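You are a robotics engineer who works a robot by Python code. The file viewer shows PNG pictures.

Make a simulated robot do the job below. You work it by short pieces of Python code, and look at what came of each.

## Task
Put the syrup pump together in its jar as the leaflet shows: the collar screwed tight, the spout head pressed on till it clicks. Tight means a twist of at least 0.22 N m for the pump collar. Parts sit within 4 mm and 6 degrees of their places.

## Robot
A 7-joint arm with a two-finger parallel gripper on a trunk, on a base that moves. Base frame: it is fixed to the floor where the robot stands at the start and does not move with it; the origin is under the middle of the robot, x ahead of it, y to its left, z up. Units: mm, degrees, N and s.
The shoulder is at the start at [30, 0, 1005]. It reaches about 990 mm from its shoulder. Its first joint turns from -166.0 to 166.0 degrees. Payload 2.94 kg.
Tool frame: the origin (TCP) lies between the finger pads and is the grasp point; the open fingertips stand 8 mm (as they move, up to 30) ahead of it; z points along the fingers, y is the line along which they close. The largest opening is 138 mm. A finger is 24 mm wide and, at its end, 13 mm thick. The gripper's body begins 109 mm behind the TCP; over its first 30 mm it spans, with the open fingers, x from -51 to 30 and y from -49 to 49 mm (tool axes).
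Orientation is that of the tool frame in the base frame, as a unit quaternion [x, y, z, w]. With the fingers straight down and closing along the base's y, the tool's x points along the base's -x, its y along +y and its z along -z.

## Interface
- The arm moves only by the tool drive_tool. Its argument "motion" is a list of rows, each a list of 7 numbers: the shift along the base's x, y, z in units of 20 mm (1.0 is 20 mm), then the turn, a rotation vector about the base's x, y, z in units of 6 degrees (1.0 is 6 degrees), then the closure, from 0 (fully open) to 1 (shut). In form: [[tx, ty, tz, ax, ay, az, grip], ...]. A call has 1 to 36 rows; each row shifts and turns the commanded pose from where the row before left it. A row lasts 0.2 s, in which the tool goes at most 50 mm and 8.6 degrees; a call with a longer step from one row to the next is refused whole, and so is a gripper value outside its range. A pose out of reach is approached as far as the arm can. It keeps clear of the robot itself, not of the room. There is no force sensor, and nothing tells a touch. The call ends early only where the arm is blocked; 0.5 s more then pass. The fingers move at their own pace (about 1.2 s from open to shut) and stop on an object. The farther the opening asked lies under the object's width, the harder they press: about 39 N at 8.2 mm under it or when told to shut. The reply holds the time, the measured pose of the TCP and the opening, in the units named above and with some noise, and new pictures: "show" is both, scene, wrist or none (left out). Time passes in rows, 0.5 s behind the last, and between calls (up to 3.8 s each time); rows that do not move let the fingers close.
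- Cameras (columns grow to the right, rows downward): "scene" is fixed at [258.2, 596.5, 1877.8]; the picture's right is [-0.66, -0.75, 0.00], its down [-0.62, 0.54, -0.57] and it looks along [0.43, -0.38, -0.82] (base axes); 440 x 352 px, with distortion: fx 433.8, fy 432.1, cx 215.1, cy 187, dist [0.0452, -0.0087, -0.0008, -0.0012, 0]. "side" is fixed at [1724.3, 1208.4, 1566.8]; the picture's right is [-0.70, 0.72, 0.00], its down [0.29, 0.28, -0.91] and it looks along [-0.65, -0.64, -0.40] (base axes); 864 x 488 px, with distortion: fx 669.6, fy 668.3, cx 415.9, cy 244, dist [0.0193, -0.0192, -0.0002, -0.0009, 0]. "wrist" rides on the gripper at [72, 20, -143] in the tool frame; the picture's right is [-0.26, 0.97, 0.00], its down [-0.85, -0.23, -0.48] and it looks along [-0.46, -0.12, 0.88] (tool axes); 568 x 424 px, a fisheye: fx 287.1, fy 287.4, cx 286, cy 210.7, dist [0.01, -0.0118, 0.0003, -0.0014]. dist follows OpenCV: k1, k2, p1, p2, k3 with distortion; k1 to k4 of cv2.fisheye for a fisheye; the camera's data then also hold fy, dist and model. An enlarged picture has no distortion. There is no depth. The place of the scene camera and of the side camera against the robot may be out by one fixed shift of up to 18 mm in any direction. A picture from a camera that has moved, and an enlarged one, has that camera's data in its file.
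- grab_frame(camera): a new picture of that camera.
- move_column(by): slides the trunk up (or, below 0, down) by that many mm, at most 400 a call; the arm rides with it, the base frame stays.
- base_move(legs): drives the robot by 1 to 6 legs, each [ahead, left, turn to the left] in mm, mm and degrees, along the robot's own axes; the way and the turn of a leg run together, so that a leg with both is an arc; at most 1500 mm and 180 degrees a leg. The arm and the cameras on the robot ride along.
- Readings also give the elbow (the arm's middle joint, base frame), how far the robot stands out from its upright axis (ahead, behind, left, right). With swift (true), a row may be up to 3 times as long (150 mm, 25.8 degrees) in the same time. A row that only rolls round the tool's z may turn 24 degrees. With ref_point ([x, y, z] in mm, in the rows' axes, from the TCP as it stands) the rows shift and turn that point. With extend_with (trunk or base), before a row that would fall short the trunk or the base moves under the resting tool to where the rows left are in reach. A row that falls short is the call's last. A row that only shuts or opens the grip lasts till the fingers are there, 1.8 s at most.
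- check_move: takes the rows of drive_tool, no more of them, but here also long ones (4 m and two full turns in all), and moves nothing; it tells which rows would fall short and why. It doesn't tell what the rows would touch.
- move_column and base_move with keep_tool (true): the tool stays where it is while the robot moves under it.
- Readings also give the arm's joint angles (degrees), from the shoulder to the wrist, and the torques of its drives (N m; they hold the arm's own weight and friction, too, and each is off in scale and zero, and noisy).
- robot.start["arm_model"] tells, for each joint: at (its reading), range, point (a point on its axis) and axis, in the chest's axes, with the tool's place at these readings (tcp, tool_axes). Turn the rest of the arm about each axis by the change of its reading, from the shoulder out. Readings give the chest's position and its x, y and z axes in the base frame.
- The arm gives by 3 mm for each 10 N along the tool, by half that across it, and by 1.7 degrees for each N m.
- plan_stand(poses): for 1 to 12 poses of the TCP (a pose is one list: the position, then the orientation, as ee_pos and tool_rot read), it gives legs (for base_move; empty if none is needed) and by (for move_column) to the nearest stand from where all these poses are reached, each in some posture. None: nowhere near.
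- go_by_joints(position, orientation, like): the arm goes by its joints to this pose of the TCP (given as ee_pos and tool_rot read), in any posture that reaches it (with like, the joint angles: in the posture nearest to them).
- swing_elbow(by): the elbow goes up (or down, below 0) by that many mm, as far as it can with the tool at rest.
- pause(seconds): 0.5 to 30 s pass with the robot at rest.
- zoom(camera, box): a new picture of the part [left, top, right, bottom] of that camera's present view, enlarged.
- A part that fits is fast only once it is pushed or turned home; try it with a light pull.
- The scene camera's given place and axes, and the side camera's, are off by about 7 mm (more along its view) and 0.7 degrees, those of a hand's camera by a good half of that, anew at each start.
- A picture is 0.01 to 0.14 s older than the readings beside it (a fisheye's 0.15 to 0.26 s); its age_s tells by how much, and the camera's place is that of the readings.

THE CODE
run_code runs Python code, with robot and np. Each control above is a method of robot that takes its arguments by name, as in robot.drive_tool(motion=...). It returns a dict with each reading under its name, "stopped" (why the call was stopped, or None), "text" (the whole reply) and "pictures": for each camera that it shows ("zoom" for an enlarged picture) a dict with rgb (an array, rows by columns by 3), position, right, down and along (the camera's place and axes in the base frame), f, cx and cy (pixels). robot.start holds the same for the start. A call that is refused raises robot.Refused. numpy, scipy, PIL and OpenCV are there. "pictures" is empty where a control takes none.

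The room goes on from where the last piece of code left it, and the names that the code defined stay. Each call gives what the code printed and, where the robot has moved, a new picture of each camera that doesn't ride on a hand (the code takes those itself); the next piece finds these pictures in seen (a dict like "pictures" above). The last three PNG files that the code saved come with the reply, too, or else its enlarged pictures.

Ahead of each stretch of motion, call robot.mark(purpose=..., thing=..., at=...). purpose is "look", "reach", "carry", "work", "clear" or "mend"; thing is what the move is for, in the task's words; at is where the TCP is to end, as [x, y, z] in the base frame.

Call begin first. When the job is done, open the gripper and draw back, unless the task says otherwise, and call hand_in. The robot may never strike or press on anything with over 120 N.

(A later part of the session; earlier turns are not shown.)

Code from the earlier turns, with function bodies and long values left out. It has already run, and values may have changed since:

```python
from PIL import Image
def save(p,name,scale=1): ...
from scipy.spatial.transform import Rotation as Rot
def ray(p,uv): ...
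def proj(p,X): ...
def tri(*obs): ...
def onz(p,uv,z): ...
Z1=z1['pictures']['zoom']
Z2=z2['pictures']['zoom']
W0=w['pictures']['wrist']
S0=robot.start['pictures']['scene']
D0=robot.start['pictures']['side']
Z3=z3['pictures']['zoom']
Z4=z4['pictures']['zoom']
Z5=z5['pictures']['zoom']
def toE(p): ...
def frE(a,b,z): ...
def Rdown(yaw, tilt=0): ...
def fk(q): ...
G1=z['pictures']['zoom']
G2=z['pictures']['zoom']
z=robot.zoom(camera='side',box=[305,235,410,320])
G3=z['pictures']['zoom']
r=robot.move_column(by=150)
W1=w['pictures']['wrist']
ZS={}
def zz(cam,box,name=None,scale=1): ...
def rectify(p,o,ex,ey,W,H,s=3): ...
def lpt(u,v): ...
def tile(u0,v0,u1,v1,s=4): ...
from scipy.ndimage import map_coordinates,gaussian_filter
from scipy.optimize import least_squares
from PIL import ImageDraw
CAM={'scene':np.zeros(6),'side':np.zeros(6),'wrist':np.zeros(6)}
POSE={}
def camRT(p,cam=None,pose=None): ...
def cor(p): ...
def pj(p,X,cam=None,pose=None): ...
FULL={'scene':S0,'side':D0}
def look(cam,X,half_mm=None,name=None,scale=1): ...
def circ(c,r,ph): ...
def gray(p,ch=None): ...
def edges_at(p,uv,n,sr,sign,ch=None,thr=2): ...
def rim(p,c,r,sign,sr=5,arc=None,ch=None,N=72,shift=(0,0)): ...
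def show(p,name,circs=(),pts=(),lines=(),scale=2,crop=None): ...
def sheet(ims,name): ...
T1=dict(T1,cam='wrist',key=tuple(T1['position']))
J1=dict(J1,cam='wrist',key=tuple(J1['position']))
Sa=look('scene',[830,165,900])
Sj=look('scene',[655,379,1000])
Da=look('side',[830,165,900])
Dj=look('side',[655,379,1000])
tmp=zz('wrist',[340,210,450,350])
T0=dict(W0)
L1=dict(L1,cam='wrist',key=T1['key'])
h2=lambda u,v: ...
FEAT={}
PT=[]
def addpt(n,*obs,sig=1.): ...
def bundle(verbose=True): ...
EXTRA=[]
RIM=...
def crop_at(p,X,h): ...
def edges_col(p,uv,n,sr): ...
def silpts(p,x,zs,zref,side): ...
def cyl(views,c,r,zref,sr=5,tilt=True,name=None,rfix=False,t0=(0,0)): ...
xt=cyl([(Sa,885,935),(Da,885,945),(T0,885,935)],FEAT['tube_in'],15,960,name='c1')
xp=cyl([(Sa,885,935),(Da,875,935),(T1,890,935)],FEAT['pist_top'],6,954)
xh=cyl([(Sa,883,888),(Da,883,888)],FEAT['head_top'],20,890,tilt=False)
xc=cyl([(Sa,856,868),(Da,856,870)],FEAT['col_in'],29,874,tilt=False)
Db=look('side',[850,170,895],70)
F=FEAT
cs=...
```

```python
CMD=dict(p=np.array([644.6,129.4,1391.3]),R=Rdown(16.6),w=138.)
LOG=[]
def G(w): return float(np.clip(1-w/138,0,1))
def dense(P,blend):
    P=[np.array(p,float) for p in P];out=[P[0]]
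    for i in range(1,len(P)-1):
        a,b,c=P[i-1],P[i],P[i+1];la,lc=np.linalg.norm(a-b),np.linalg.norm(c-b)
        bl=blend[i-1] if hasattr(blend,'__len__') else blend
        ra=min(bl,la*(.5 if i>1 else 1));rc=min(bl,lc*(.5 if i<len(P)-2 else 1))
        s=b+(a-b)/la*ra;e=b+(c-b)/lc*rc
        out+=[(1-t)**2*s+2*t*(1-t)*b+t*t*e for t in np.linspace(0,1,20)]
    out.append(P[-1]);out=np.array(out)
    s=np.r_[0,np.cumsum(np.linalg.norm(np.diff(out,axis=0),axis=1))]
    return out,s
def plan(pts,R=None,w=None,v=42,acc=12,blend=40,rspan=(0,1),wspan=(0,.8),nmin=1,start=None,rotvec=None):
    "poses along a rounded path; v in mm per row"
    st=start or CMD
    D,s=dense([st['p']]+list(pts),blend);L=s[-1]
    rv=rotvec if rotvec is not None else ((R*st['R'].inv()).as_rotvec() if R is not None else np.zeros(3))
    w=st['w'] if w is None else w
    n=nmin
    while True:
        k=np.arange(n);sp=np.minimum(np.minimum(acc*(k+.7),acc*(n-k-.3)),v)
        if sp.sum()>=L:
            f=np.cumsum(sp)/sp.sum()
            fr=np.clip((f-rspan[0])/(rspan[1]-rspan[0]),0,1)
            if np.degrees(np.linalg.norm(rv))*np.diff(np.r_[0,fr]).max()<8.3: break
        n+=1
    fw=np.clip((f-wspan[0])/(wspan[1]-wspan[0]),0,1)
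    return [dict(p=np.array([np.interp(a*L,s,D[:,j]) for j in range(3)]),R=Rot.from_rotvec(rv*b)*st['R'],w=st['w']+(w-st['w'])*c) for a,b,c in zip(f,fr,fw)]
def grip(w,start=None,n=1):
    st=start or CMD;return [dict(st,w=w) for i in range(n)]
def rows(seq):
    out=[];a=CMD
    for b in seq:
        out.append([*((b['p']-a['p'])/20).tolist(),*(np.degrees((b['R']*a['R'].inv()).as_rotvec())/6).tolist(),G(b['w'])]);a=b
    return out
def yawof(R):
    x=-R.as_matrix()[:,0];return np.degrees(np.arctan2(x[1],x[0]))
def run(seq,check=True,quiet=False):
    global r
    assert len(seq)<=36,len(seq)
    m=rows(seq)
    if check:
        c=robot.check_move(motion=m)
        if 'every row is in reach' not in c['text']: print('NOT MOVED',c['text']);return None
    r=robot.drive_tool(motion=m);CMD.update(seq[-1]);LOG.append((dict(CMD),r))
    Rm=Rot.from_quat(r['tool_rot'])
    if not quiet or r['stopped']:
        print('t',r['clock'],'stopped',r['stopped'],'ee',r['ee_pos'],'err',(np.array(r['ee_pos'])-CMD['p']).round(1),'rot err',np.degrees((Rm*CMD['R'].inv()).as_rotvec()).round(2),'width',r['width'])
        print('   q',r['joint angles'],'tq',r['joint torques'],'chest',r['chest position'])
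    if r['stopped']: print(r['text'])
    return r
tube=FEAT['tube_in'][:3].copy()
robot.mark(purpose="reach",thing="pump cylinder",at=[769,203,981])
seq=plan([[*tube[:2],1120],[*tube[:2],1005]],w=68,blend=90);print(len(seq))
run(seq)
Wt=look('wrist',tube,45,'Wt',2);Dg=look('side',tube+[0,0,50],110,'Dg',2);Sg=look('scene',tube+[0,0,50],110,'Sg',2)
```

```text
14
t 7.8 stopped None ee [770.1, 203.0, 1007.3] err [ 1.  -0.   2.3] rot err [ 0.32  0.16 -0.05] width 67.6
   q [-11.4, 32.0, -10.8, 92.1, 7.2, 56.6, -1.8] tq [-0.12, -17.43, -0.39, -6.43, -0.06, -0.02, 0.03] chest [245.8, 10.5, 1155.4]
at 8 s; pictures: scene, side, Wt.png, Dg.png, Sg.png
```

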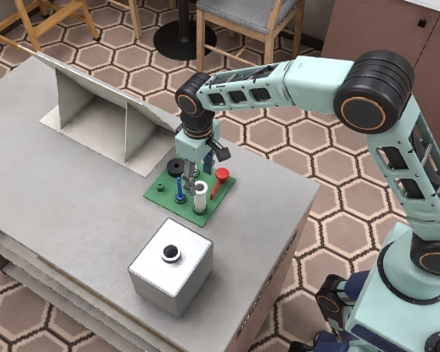

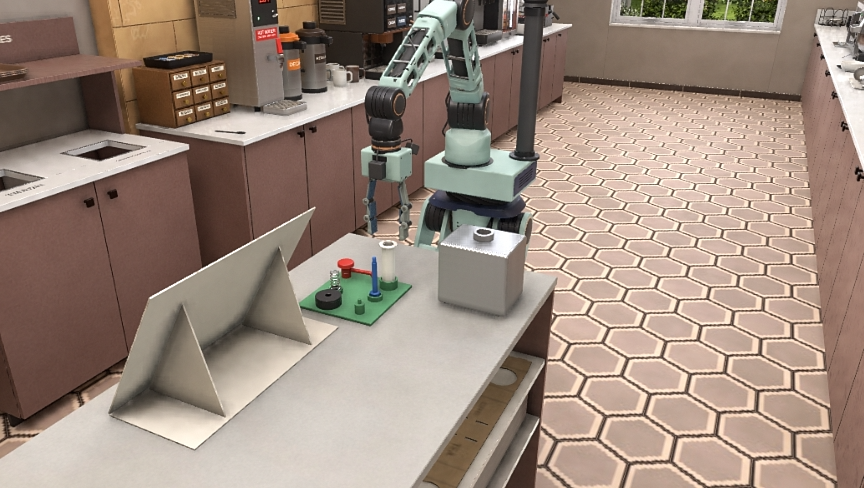

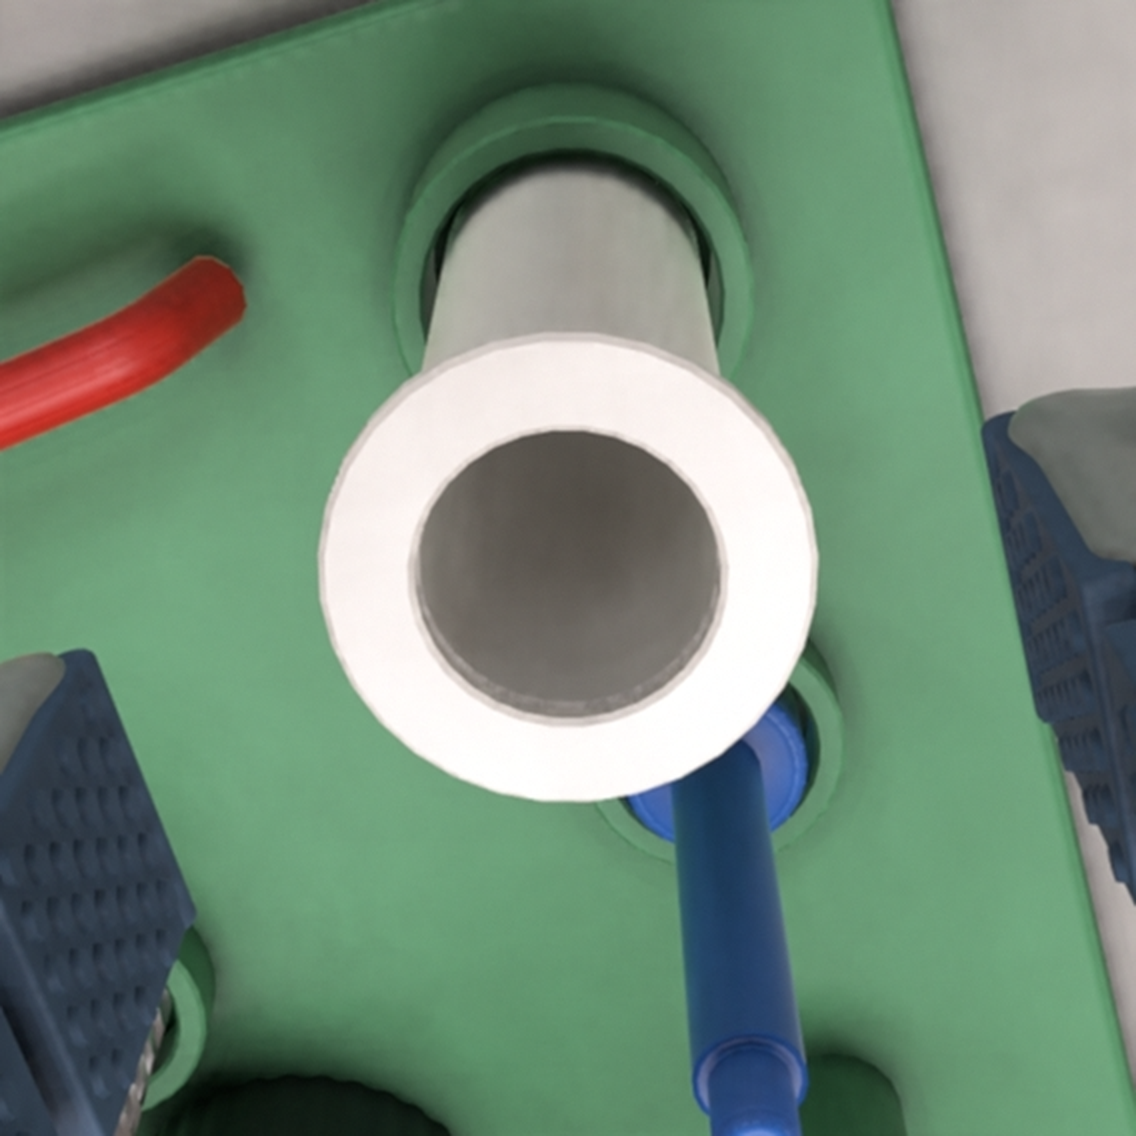

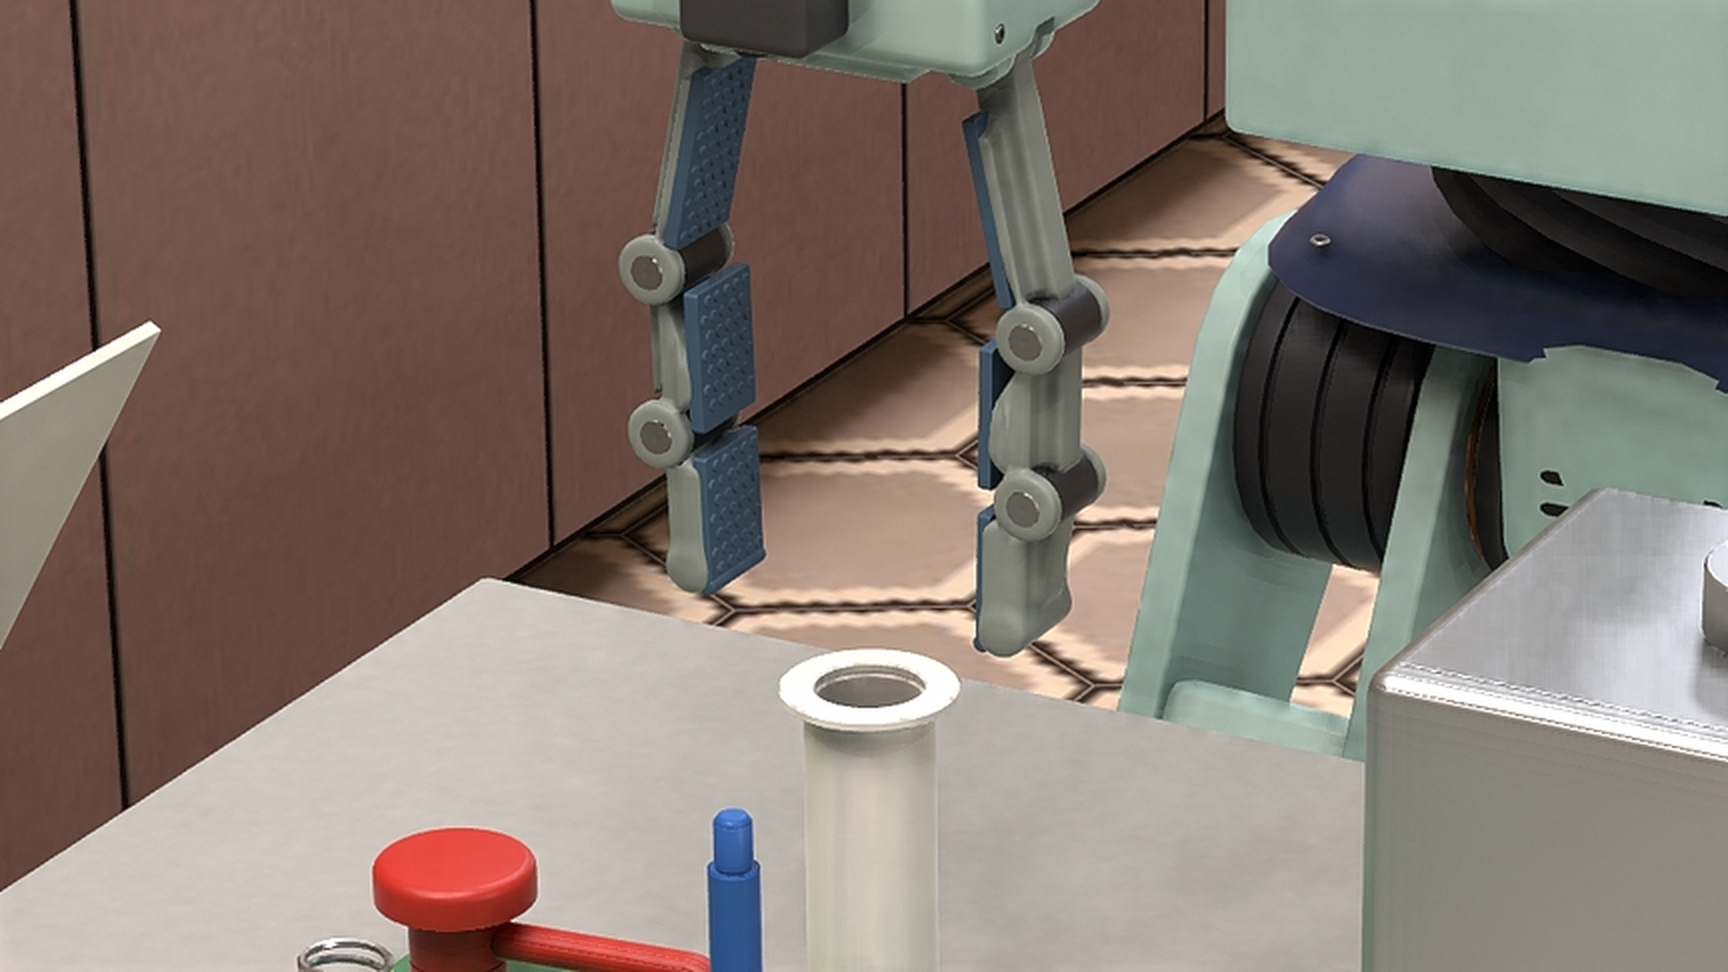

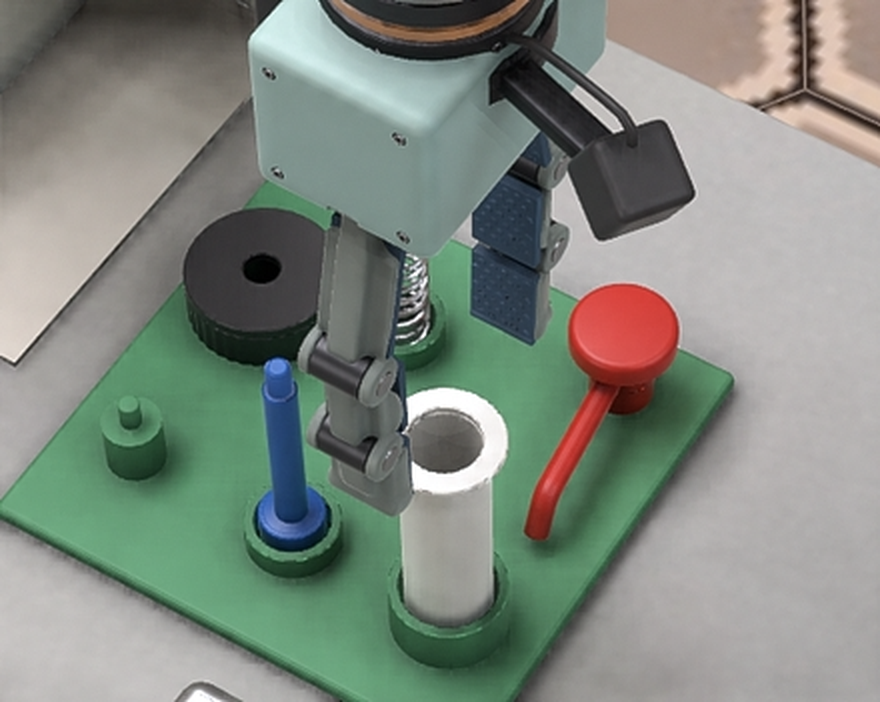

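```python
def mount(p,ee,q):
    Rt=Rot.from_quat(q).as_matrix();Rc=np.stack([p['right'],p['down'],p['along']],1)
    return (Rt.T@(p['position']-np.array(ee))).round(2),(Rt.T@Rc).T.round(4).tolist()
print(mount(W0,[417.2,-0.6,1242.6],[0,1,0,0]));print(mount(W1,[644.5,129.1,1390.7],[-0.144,0.99,0.001,0.0]));print(mount(Wt,r['ee_pos'],r['tool_rot']))
ee=np.array(r['ee_pos']);Rt=Rot.from_quat(r['tool_rot'])
tp=lambda *x: ee+Rt.apply(x)
Wa=look('wrist',tp(14,46,-5),25);Wb=look('wrist',tp(14,-46,-5),25);Wc=look('wrist',FEAT['col_in'][:3],45);Wn=look('wrist',FEAT['neck_in'][:3],35)
Wf=robot.grab_frame(camera='wrist')['pictures']['wrist']
sheet([show(p,None,scale=1) for p in (Wa,Wb,Wc)],'ws')
sheet([show(Wn,None,scale=1),Image.fromarray(Wf['rgb'])],'ws2')
Sp=look('scene',tp(0,0,0),name='Sp',scale=3);Dp=look('side',tp(0,0,-10))
```

```text
(array([  73.4,   20. , -141.2]), [[-0.26, 0.9657, -0.0006], [-0.8492, -0.2289, -0.476], [-0.4598, -0.1233, 0.8794]])
(array([  73.47,   19.73, -142.38]), [[-0.2604, 0.9655, 0.002], [-0.8497, -0.2282, -0.4753], [-0.4585, -0.1256, 0.8798]])
(array([  73.34,   20.02, -140.8 ]), [[-0.2596, 0.9658, 0.0023], [-0.849, -0.227, -0.4772], [-0.4603, -0.1259, 0.8787]])
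at 8 s; pictures: ws.png, ws2.png, Sp.png
```

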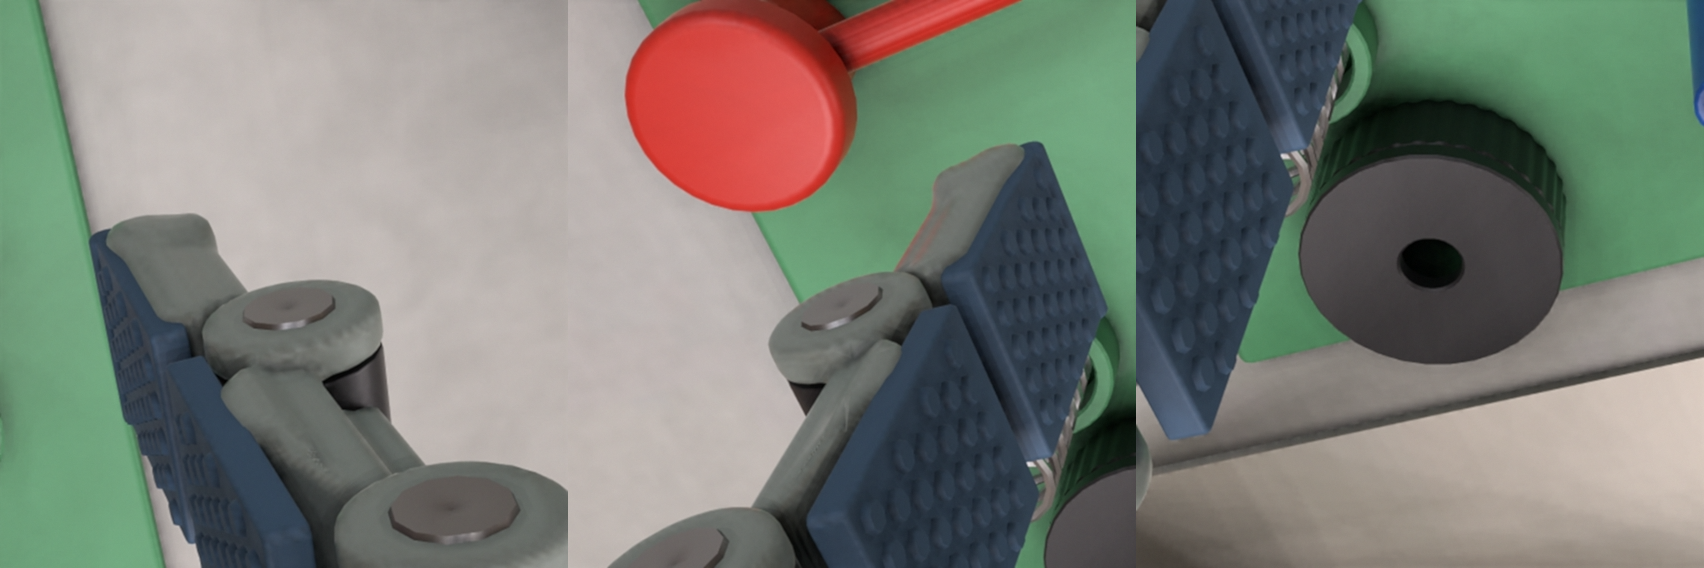

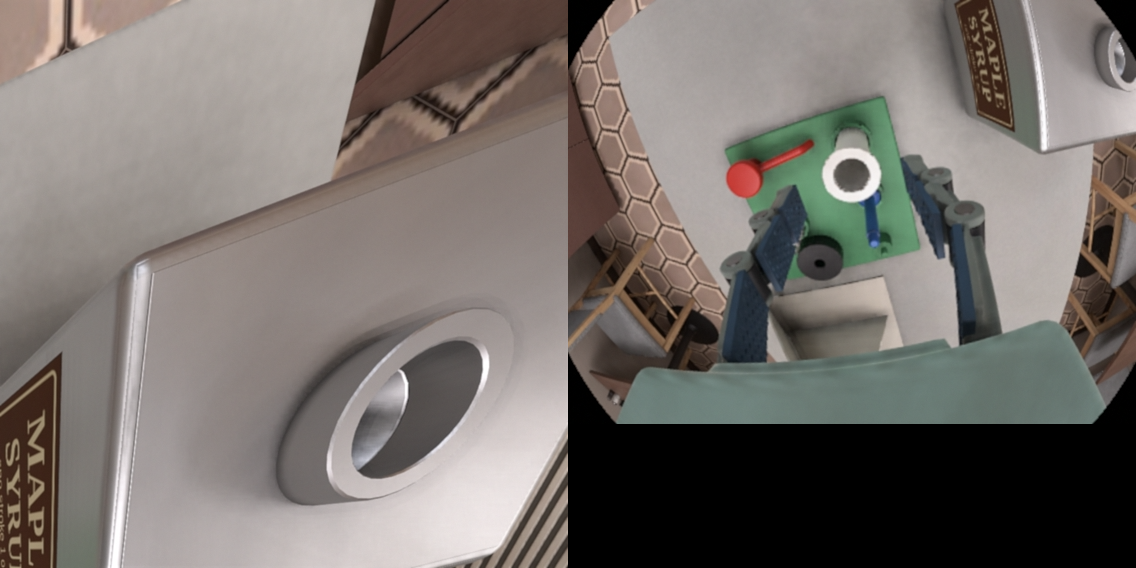

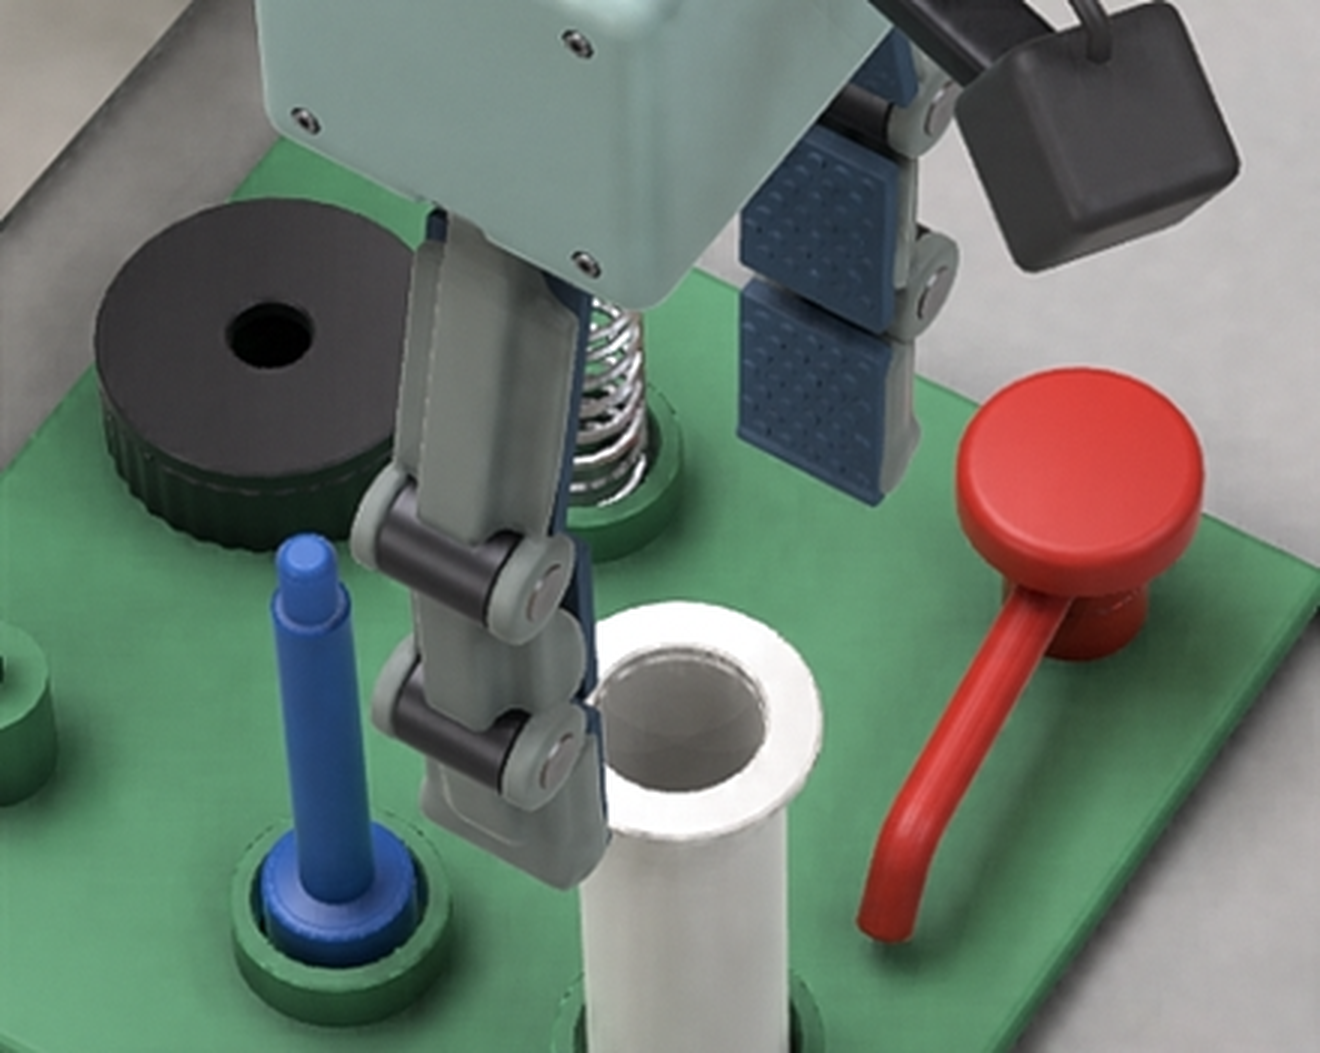

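```python
MT=np.array([73.4,19.9,-141.5]);MR=np.array([[-0.26, 0.9657, 0.0005], [-0.8493, -0.2285, -0.4760], [-0.4597, -0.1243, 0.8794]]).T
U,_,V=np.linalg.svd(MR);MR=U@V
def toolpose(p,pose=None):
    Rc=np.stack([p['right'],p['down'],p['along']],1);U,_,V=np.linalg.svd(Rc);Rc=U@V;t=np.array(p['position'],float)
    q=(POSE if pose is None else pose).get(tuple(p['position']))
    if q is not None: t=t+q[:3];Rc=Rot.from_rotvec(np.radians(q[3:])).as_matrix()@Rc
    R=Rc@MR.T;return R,t-R@MT
h3=lambda u,v:((u+.5)/3-.5,(v+.5)/3-.5)
PINS=[('d',1,1,Wa,(288,305)),('p',1,1,Wa,(454,506)),('d',1,-1,Wb,(273,306)),
 ('d',1,1,Sp,h3(557,760)),('p',1,1,Sp,h3(546,592)),('d',1,-1,Sp,h3(935,289)),
 ('d',-1,-1,ZS['Dg'],h2(655,436)),('p',-1,-1,ZS['Dg'],h2(646,272)),('d',-1,1,ZS['Dg'],h2(1023,508)),('p',-1,1,ZS['Dg'],h2(1023,342))]
FEAT['pin_d']=np.array([15,45,-5,0.]);FEAT['pin_p']=np.array([15,45,-45,0.])
Wt0=Wt
def pinres(cam,pose,F):
    R,t=toolpose(Wt0,pose);out=[]
    for k,sx,sy,p,uv in PINS:
        x=F['pin_'+k][:3]*[sx,sy,1]
        out.append((pj(p,t+R@x,cam,pose)[0]-uv)/(2.5 if p['cam']=='wrist' else .5))
    return np.concatenate(out)
EXTRA=[pinres]
addpt('tube_in',(Wt,h2(569,575)),sig=3);addpt('col_in',(Wc,(1431-1136,263)),sig=1.5);addpt('neck_in',(Wn,(421,409)),sig=2)
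s=bundle(False)
RIM+=[('tube_in',rim(Wt,FEAT['tube_in'][:3],FEAT['tube_in'][3],1,8)),('col_in',rim(Wc,FEAT['col_in'][:3],FEAT['col_in'][3],1,5)),('neck_in',rim(Wn,FEAT['neck_in'][:3],FEAT['neck_in'][3],1,5))]
s=bundle()
print(pinres(CAM,POSE,FEAT).round(1))
R,t=toolpose(Wt);print('tool',t.round(2),Rot.from_matrix(R).as_quat().round(4),np.degrees((Rot.from_matrix(R)*CMD['R'].inv()).as_rotvec()).round(2))
for nm,obs in [('+x',[(Sp,h3(878,503)),(ZS['Dg'],h2(765,557)),(Wb,(472,144))]),('-x',[(Sp,h3(739,434)),(ZS['Dg'],h2(708,594)),(Wb,(538,314))])]:
    X,e=tri(*[(cor(p),uv) for p,uv in obs]);print('pad tip',nm,(R.T@(X-t)).round(1),e)
```

```text
cost 66.1 {'scene': [-9.8, -6.08, 4.67, -0.15, 0.44, -0.14], 'side': [-3.04, -4.37, -6.55, -0.01, 0.46, -0.0], 'wrist': [1.45, 1.38, 1.19, 0.03, -0.02, -0.02]}
tube_in [770.34 202.98 958.49  12.82] [796.2 -27.  958.5]
col_in [920.21 166.61 871.5    6.95] [ 929.3 -104.8  871.5]
pist_top [832.   222.82 952.68   0.  ] [860.9 -25.7 952.7]
head_top [803.8   91.78 888.68  -0.  ] [ 796.3 -143.1  888.7]
peg [896.58 243.73 881.73   0.  ] [928.8 -24.2 881.7]
neck_in [ 653.76  383.55 1006.69   16.52] [ 736.4  179.5 1006.7]
leaf_top [ 971.67  211.68 1108.95    0.  ] [ 991.5  -76.5 1109. ]
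leaf_b [962.67 250.51 845.28   0.  ] [994.1 -36.7 845.3]
leaf_b2 [1361.69  374.97  847.74    0.  ] [1412.   -32.1  847.7]
pin_d [ 13.45  47.76 -10.07   0.  ] [ 26.6  41.9 -10.1]
pin_p [ 13.79  48.56 -49.99  -0.  ] [ 27.2  42.5 -50. ]
[[-0.03, -0.28, -0.13, -0.04, -0.01, -0.02], [-0.08, 0.17, -0.09, 0.02, -0.01, 0.04], [0.06, 0.1, 0.2, -0.0, 0.03, -0.02]]
[ 1.   0.8 -0.   0.1 -1.6  0.5  0.6 -0.1  0.4 -0.1 -0.7  1.1  0.2  0.2
  0.   0.3 -0.4  0.4  0.5 -0.2]
tool [ 770.31  202.97 1006.86] [-1.440e-01  9.896e-01  2.000e-03 -7.000e-04] [ 0.22  0.11 -0.05]
pad tip +x [ 11.9 -34.6  26.7] [0.5, 0.1, 0.4]
pad tip -x [-12.4 -35.1  27.3] [0.6, 0.4, 0.6]
at 8 s; pictures: none, as the robot has not moved
```

```python
def now():
    f=robot.grab_frame(camera='wrist')['pictures']['wrist'];R,t=toolpose(f)
    return R,t,f
tube=FEAT['tube_in'][:3].copy()
robot.mark(purpose="reach",thing="pump cylinder",at=[770,203,980])
a=plan([CMD['p']+[0,0,-26.5]],w=54,acc=6,wspan=(0,1))
run(a+grip(36,a[-1]))
R,t,f=now();print(t.round(2),np.degrees((Rot.from_matrix(R)*Rdown(16.6).inv()).as_rotvec()).round(2))
Dg2=look('side',tube+[0,0,-20],name='Dg2',scale=2);Sg2=look('scene',tube+[0,0,-20]);Wg2=look('wrist',tube,35,'Wg2',1.5)
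x=cyl([(Sg2,880,915),(Dg2,885,940)],tube,15.4,958.5)
```

```text
t 9.8 stopped None ee [768.9, 201.7, 978.0] err [-0.2 -1.3 -0.5] rot err [ 0.02 -0.11  0.08] width 41.4
   q [-11.3, 34.1, -10.6, 93.5, 7.4, 53.0, -1.9] tq [0.39, -17.47, -0.06, -6.35, -0.01, 0.04, -0.02] chest [245.9, 10.5, 1155.3]
[769.96 202.09 980.17] [ 0.04 -0.05 -0.09]
cyl xy [770.59 201.77] E [796.1 -28.2 958.5] r 15.33 lean [-0.3  -0.72] rms 0.28
at 10 s; pictures: scene, side, Dg2.png, Wg2.png
```

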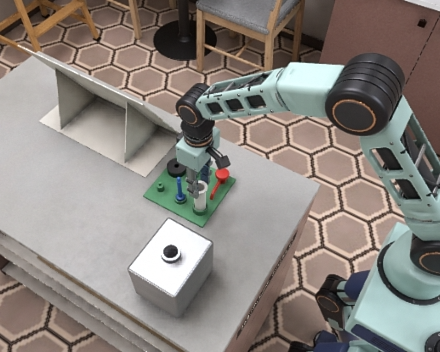

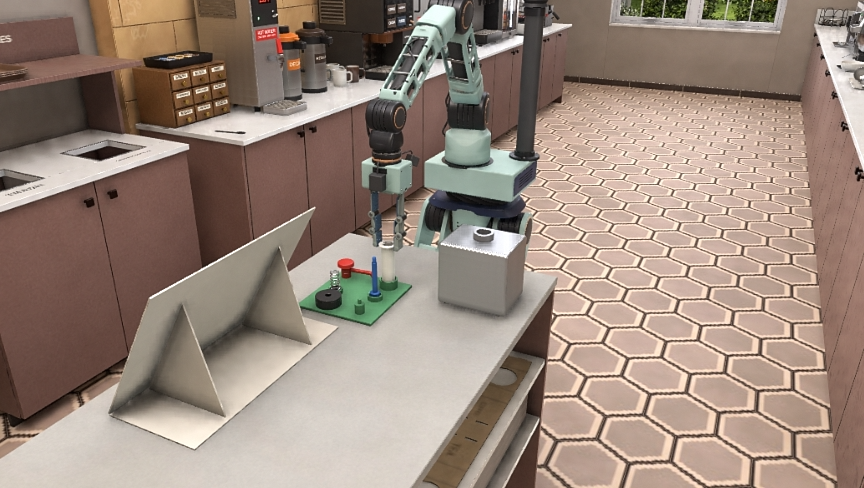

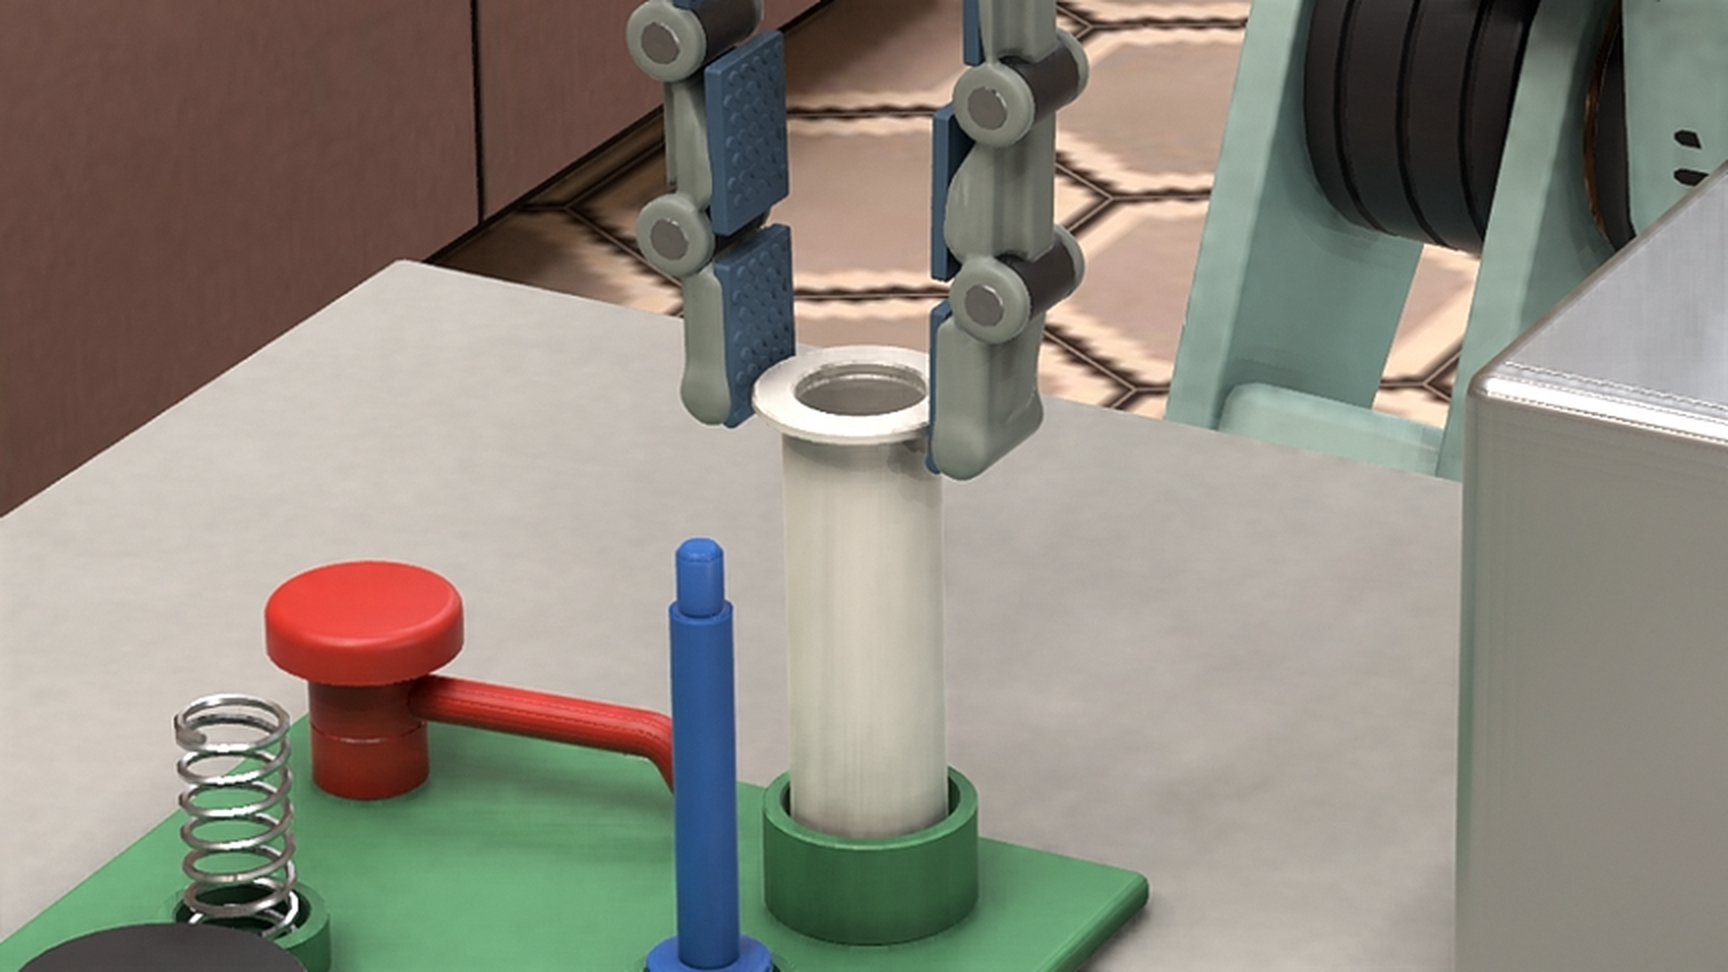

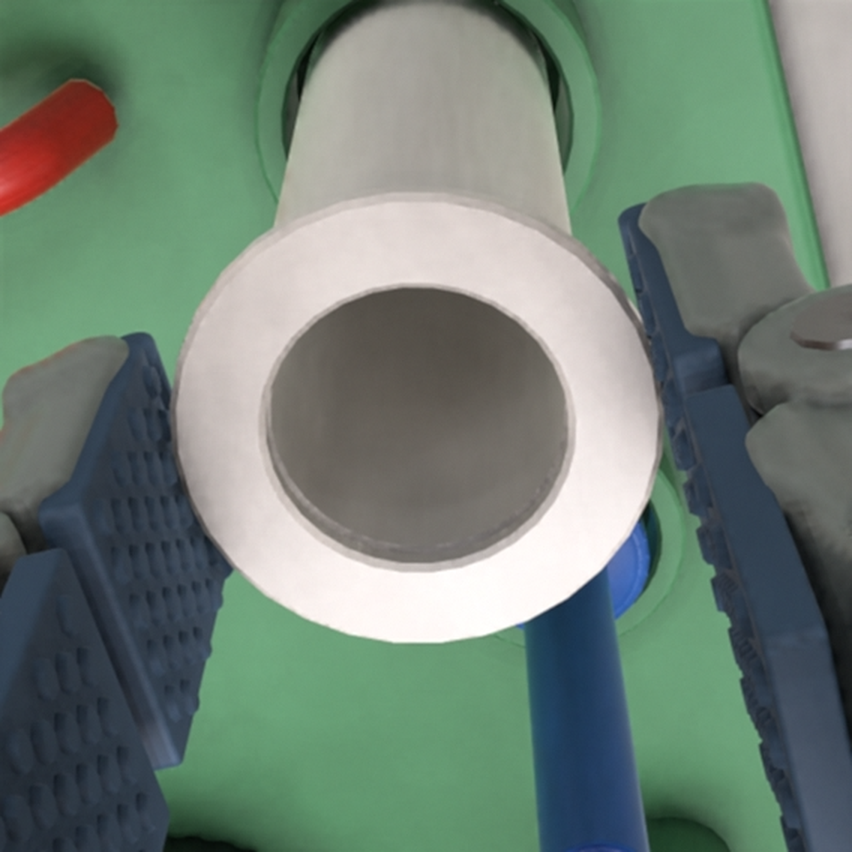

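```python
neck=FEAT['neck_in'][:3].copy()
OFF=t-CMD['p'];print(OFF)
tgt=np.array([neck[0]-0.8,neck[1]-0.5,neck[2]+130.2+7])
robot.mark(purpose="carry",thing="pump cylinder",at=[653,383,1036])
p0=CMD['p'].copy();g=tgt-OFF
run(plan([[p0[0],p0[1],g[2]+22],[g[0],g[1],g[2]+22],g],blend=[85,22],v=36,acc=8))
R,t,f=now();print(t.round(2),np.degrees((Rot.from_matrix(R)*Rdown(16.6).inv()).as_rotvec()).round(2))
Dh=look('side',neck+[0,0,50]);Sh=look('scene',neck+[0,0,40]);Wh=look('wrist',neck+[0,0,30],50,'Wh',1.5)
x=cyl([(Sh,1020,1070),(Dh,1020,1105)],neck,15.4,1014,name='c1',sr=7)
print('neck',neck)
```

```text
[ 0.90962538 -0.91534082  1.67368332]
t 13.2 stopped None ee [653.2, 384.3, 1142.8] err [1.2 0.3 0.6] rot err [ 0.02 -0.11  0.08] width 41.4
   q [-30.9, 24.1, -5.0, 80.4, 2.1, 75.4, 25.8] tq [0.1, -15.91, 0.63, -7.63, 0.05, -0.05, -0.05] chest [246.0, 10.5, 1155.4]
[ 653.86  383.9  1143.52] [ 0.11 -0.01 -0.14]
cyl xy [653.88 384.83] E [ 736.9  180.7 1014. ] r 15.5 lean [ 0.15 -0.21] rms 0.12
neck [ 653.75550721  383.54869101 1006.68783749]
at 13 s; pictures: scene, side, Wh.png, c1.png
```

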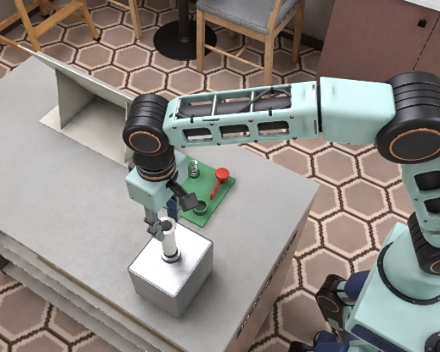

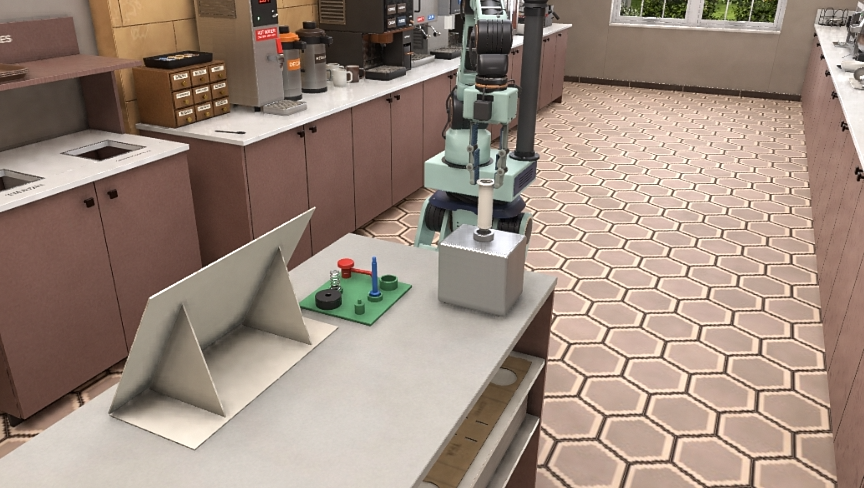

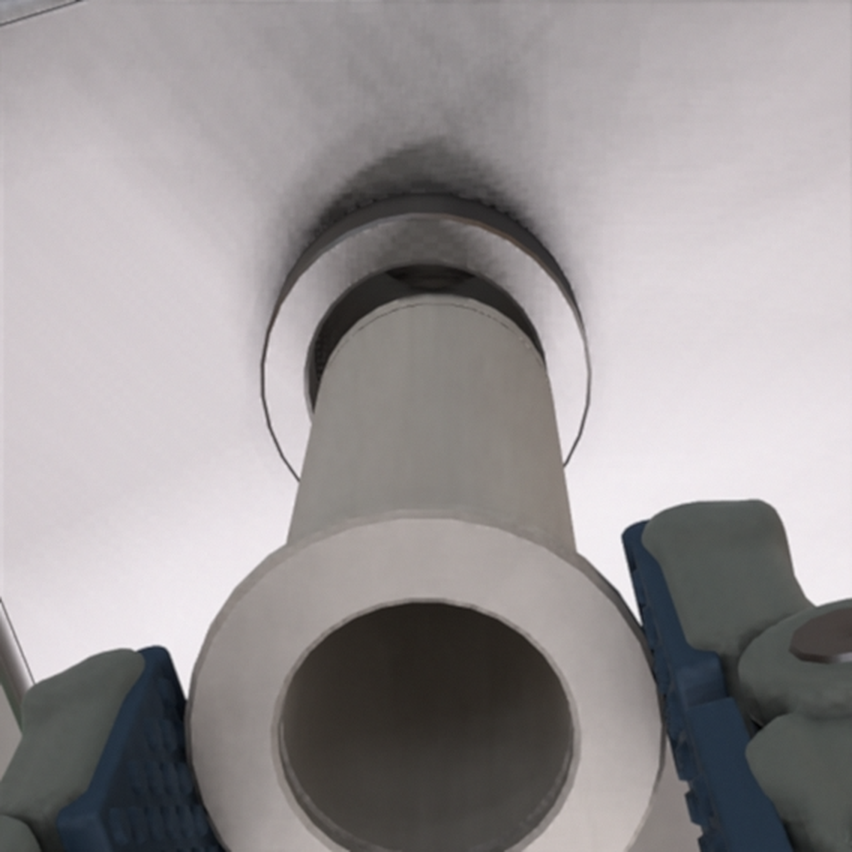

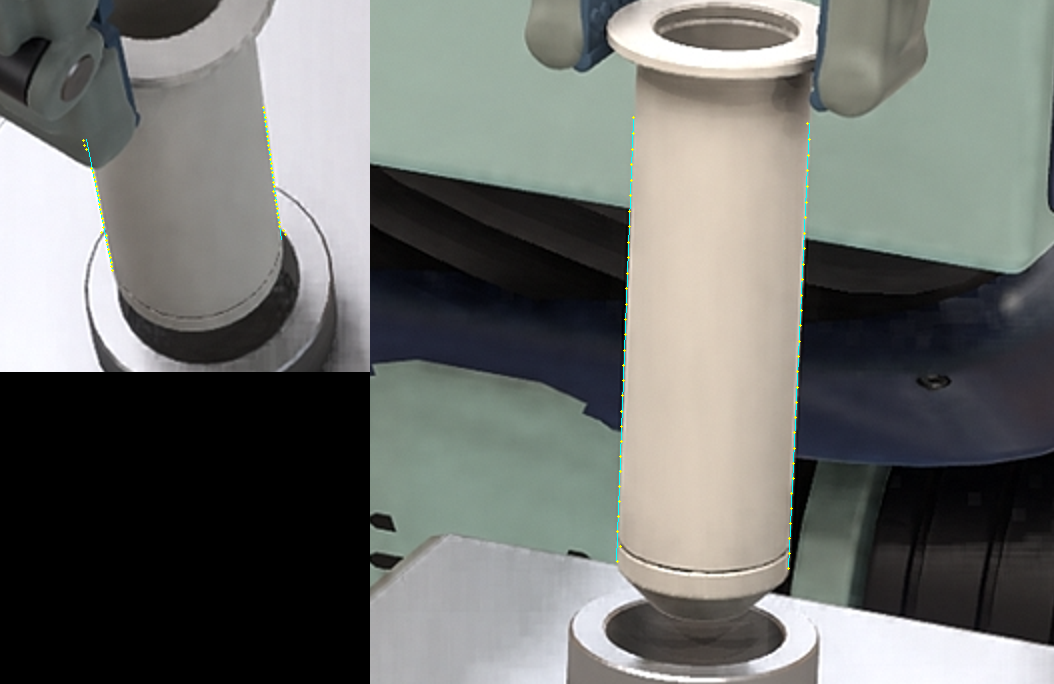

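```python
robot.mark(purpose="carry",thing="pump cylinder",at=[653,383,1037])
p0=CMD['p'].copy()
a=plan([p0+[-0.1,-1.0,-8],p0+[-0.2,-0.8,-106]],v=20,acc=5,blend=3)
run(a)
R,t,f=now();print(t.round(2))
look('side',neck+[0,0,20],name='D',scale=1.5)
```

```text
t 15.3 stopped None ee [652.4, 382.3, 1036.3] err [ 0.6 -0.9  0.1] rot err [0.   0.   0.08] width 41.4
   q [-32.1, 29.0, -6.7, 91.0, 3.7, 60.2, 24.4] tq [0.23, -17.22, -0.11, -7.18, 0.01, 0.01, 0.02] chest [245.9, 10.6, 1155.2]
[ 653.68  383.17 1036.57]
at 15 s; pictures: scene, side, D.png
```

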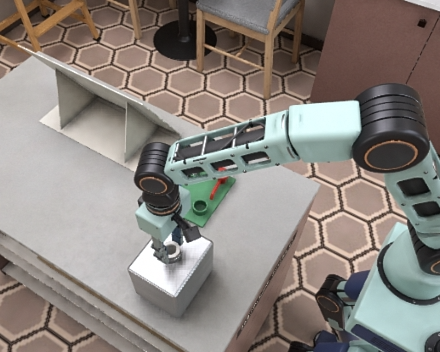

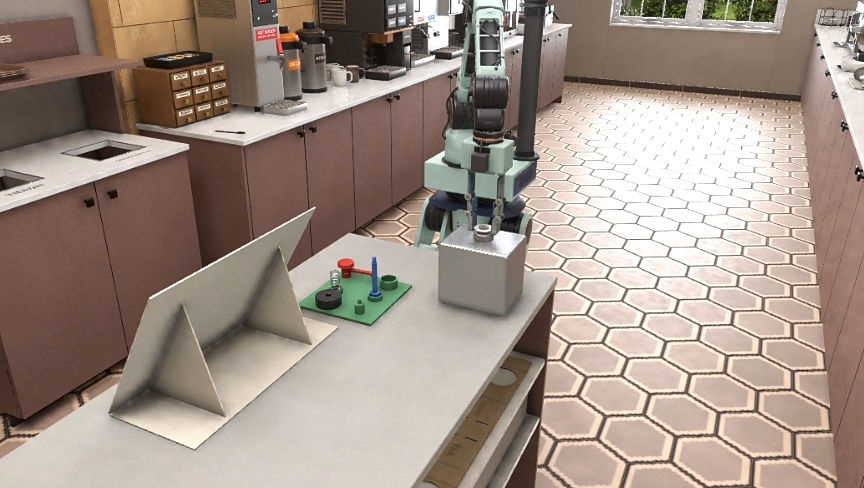

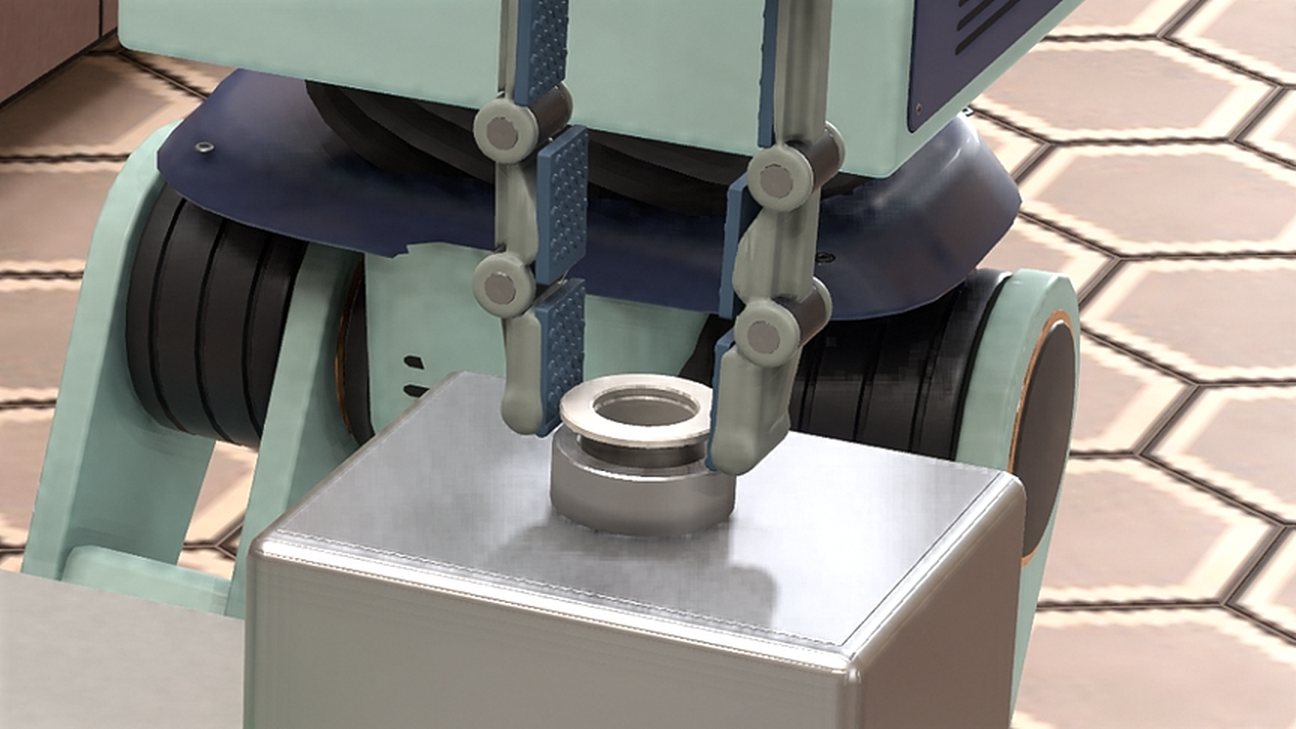

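```python
sp,e=tri((cor(Sa),h2(408,177)),(cor(Db),h2(650,430)),(cor(T1),h2(411,843)));print(sp,e,toE(sp))
robot.mark(purpose="clear",thing="pump cylinder",at=[654,383,1060])
run(grip(50),quiet=True)
Wq=look('wrist',neck,32,'Wq',1.5)
OFF=np.array([1.2,-0.2,1.3])
robot.mark(purpose="reach",thing="spring",at=[*sp[:2].round(),sp[2]+18])
p0=CMD['p'].copy();g=np.array([sp[0],sp[1],sp[2]+30+12])-OFF
run(plan([p0+[0,0,35],[g[0],g[1],1050],g],blend=[25,90],w=44,acc=10))
R,t,f=now();print(t.round(2),np.degrees((Rot.from_matrix(R)*Rdown(16.6).inv()).as_rotvec()).round(2))
Ws=look('wrist',sp,35,'Ws',1.5);Dn=look('side',neck,name='Dn',scale=1.5);Sn=look('scene',neck)
```

```text
[875.6 137.2 902.8] [0.6, 0.4, 0.3] [ 878.1 -120.2  902.8]
t 19.4 stopped None ee [874.7, 138.5, 943.9] err [0.3 1.1 0.4] rot err [ 0.06  0.36 -0.05] width 43.7
   q [0.5, 49.3, -8.8, 71.5, 7.9, 59.9, -10.3] tq [-0.48, -21.4, -0.31, -6.43, -0.03, -0.02, 0.06] chest [245.8, 10.5, 1155.2]
[876.13 137.17 945.48] [ 0.15  0.24 -0.08]
at 19 s; pictures: scene, side, Wq.png, Ws.png, Dn.png
```

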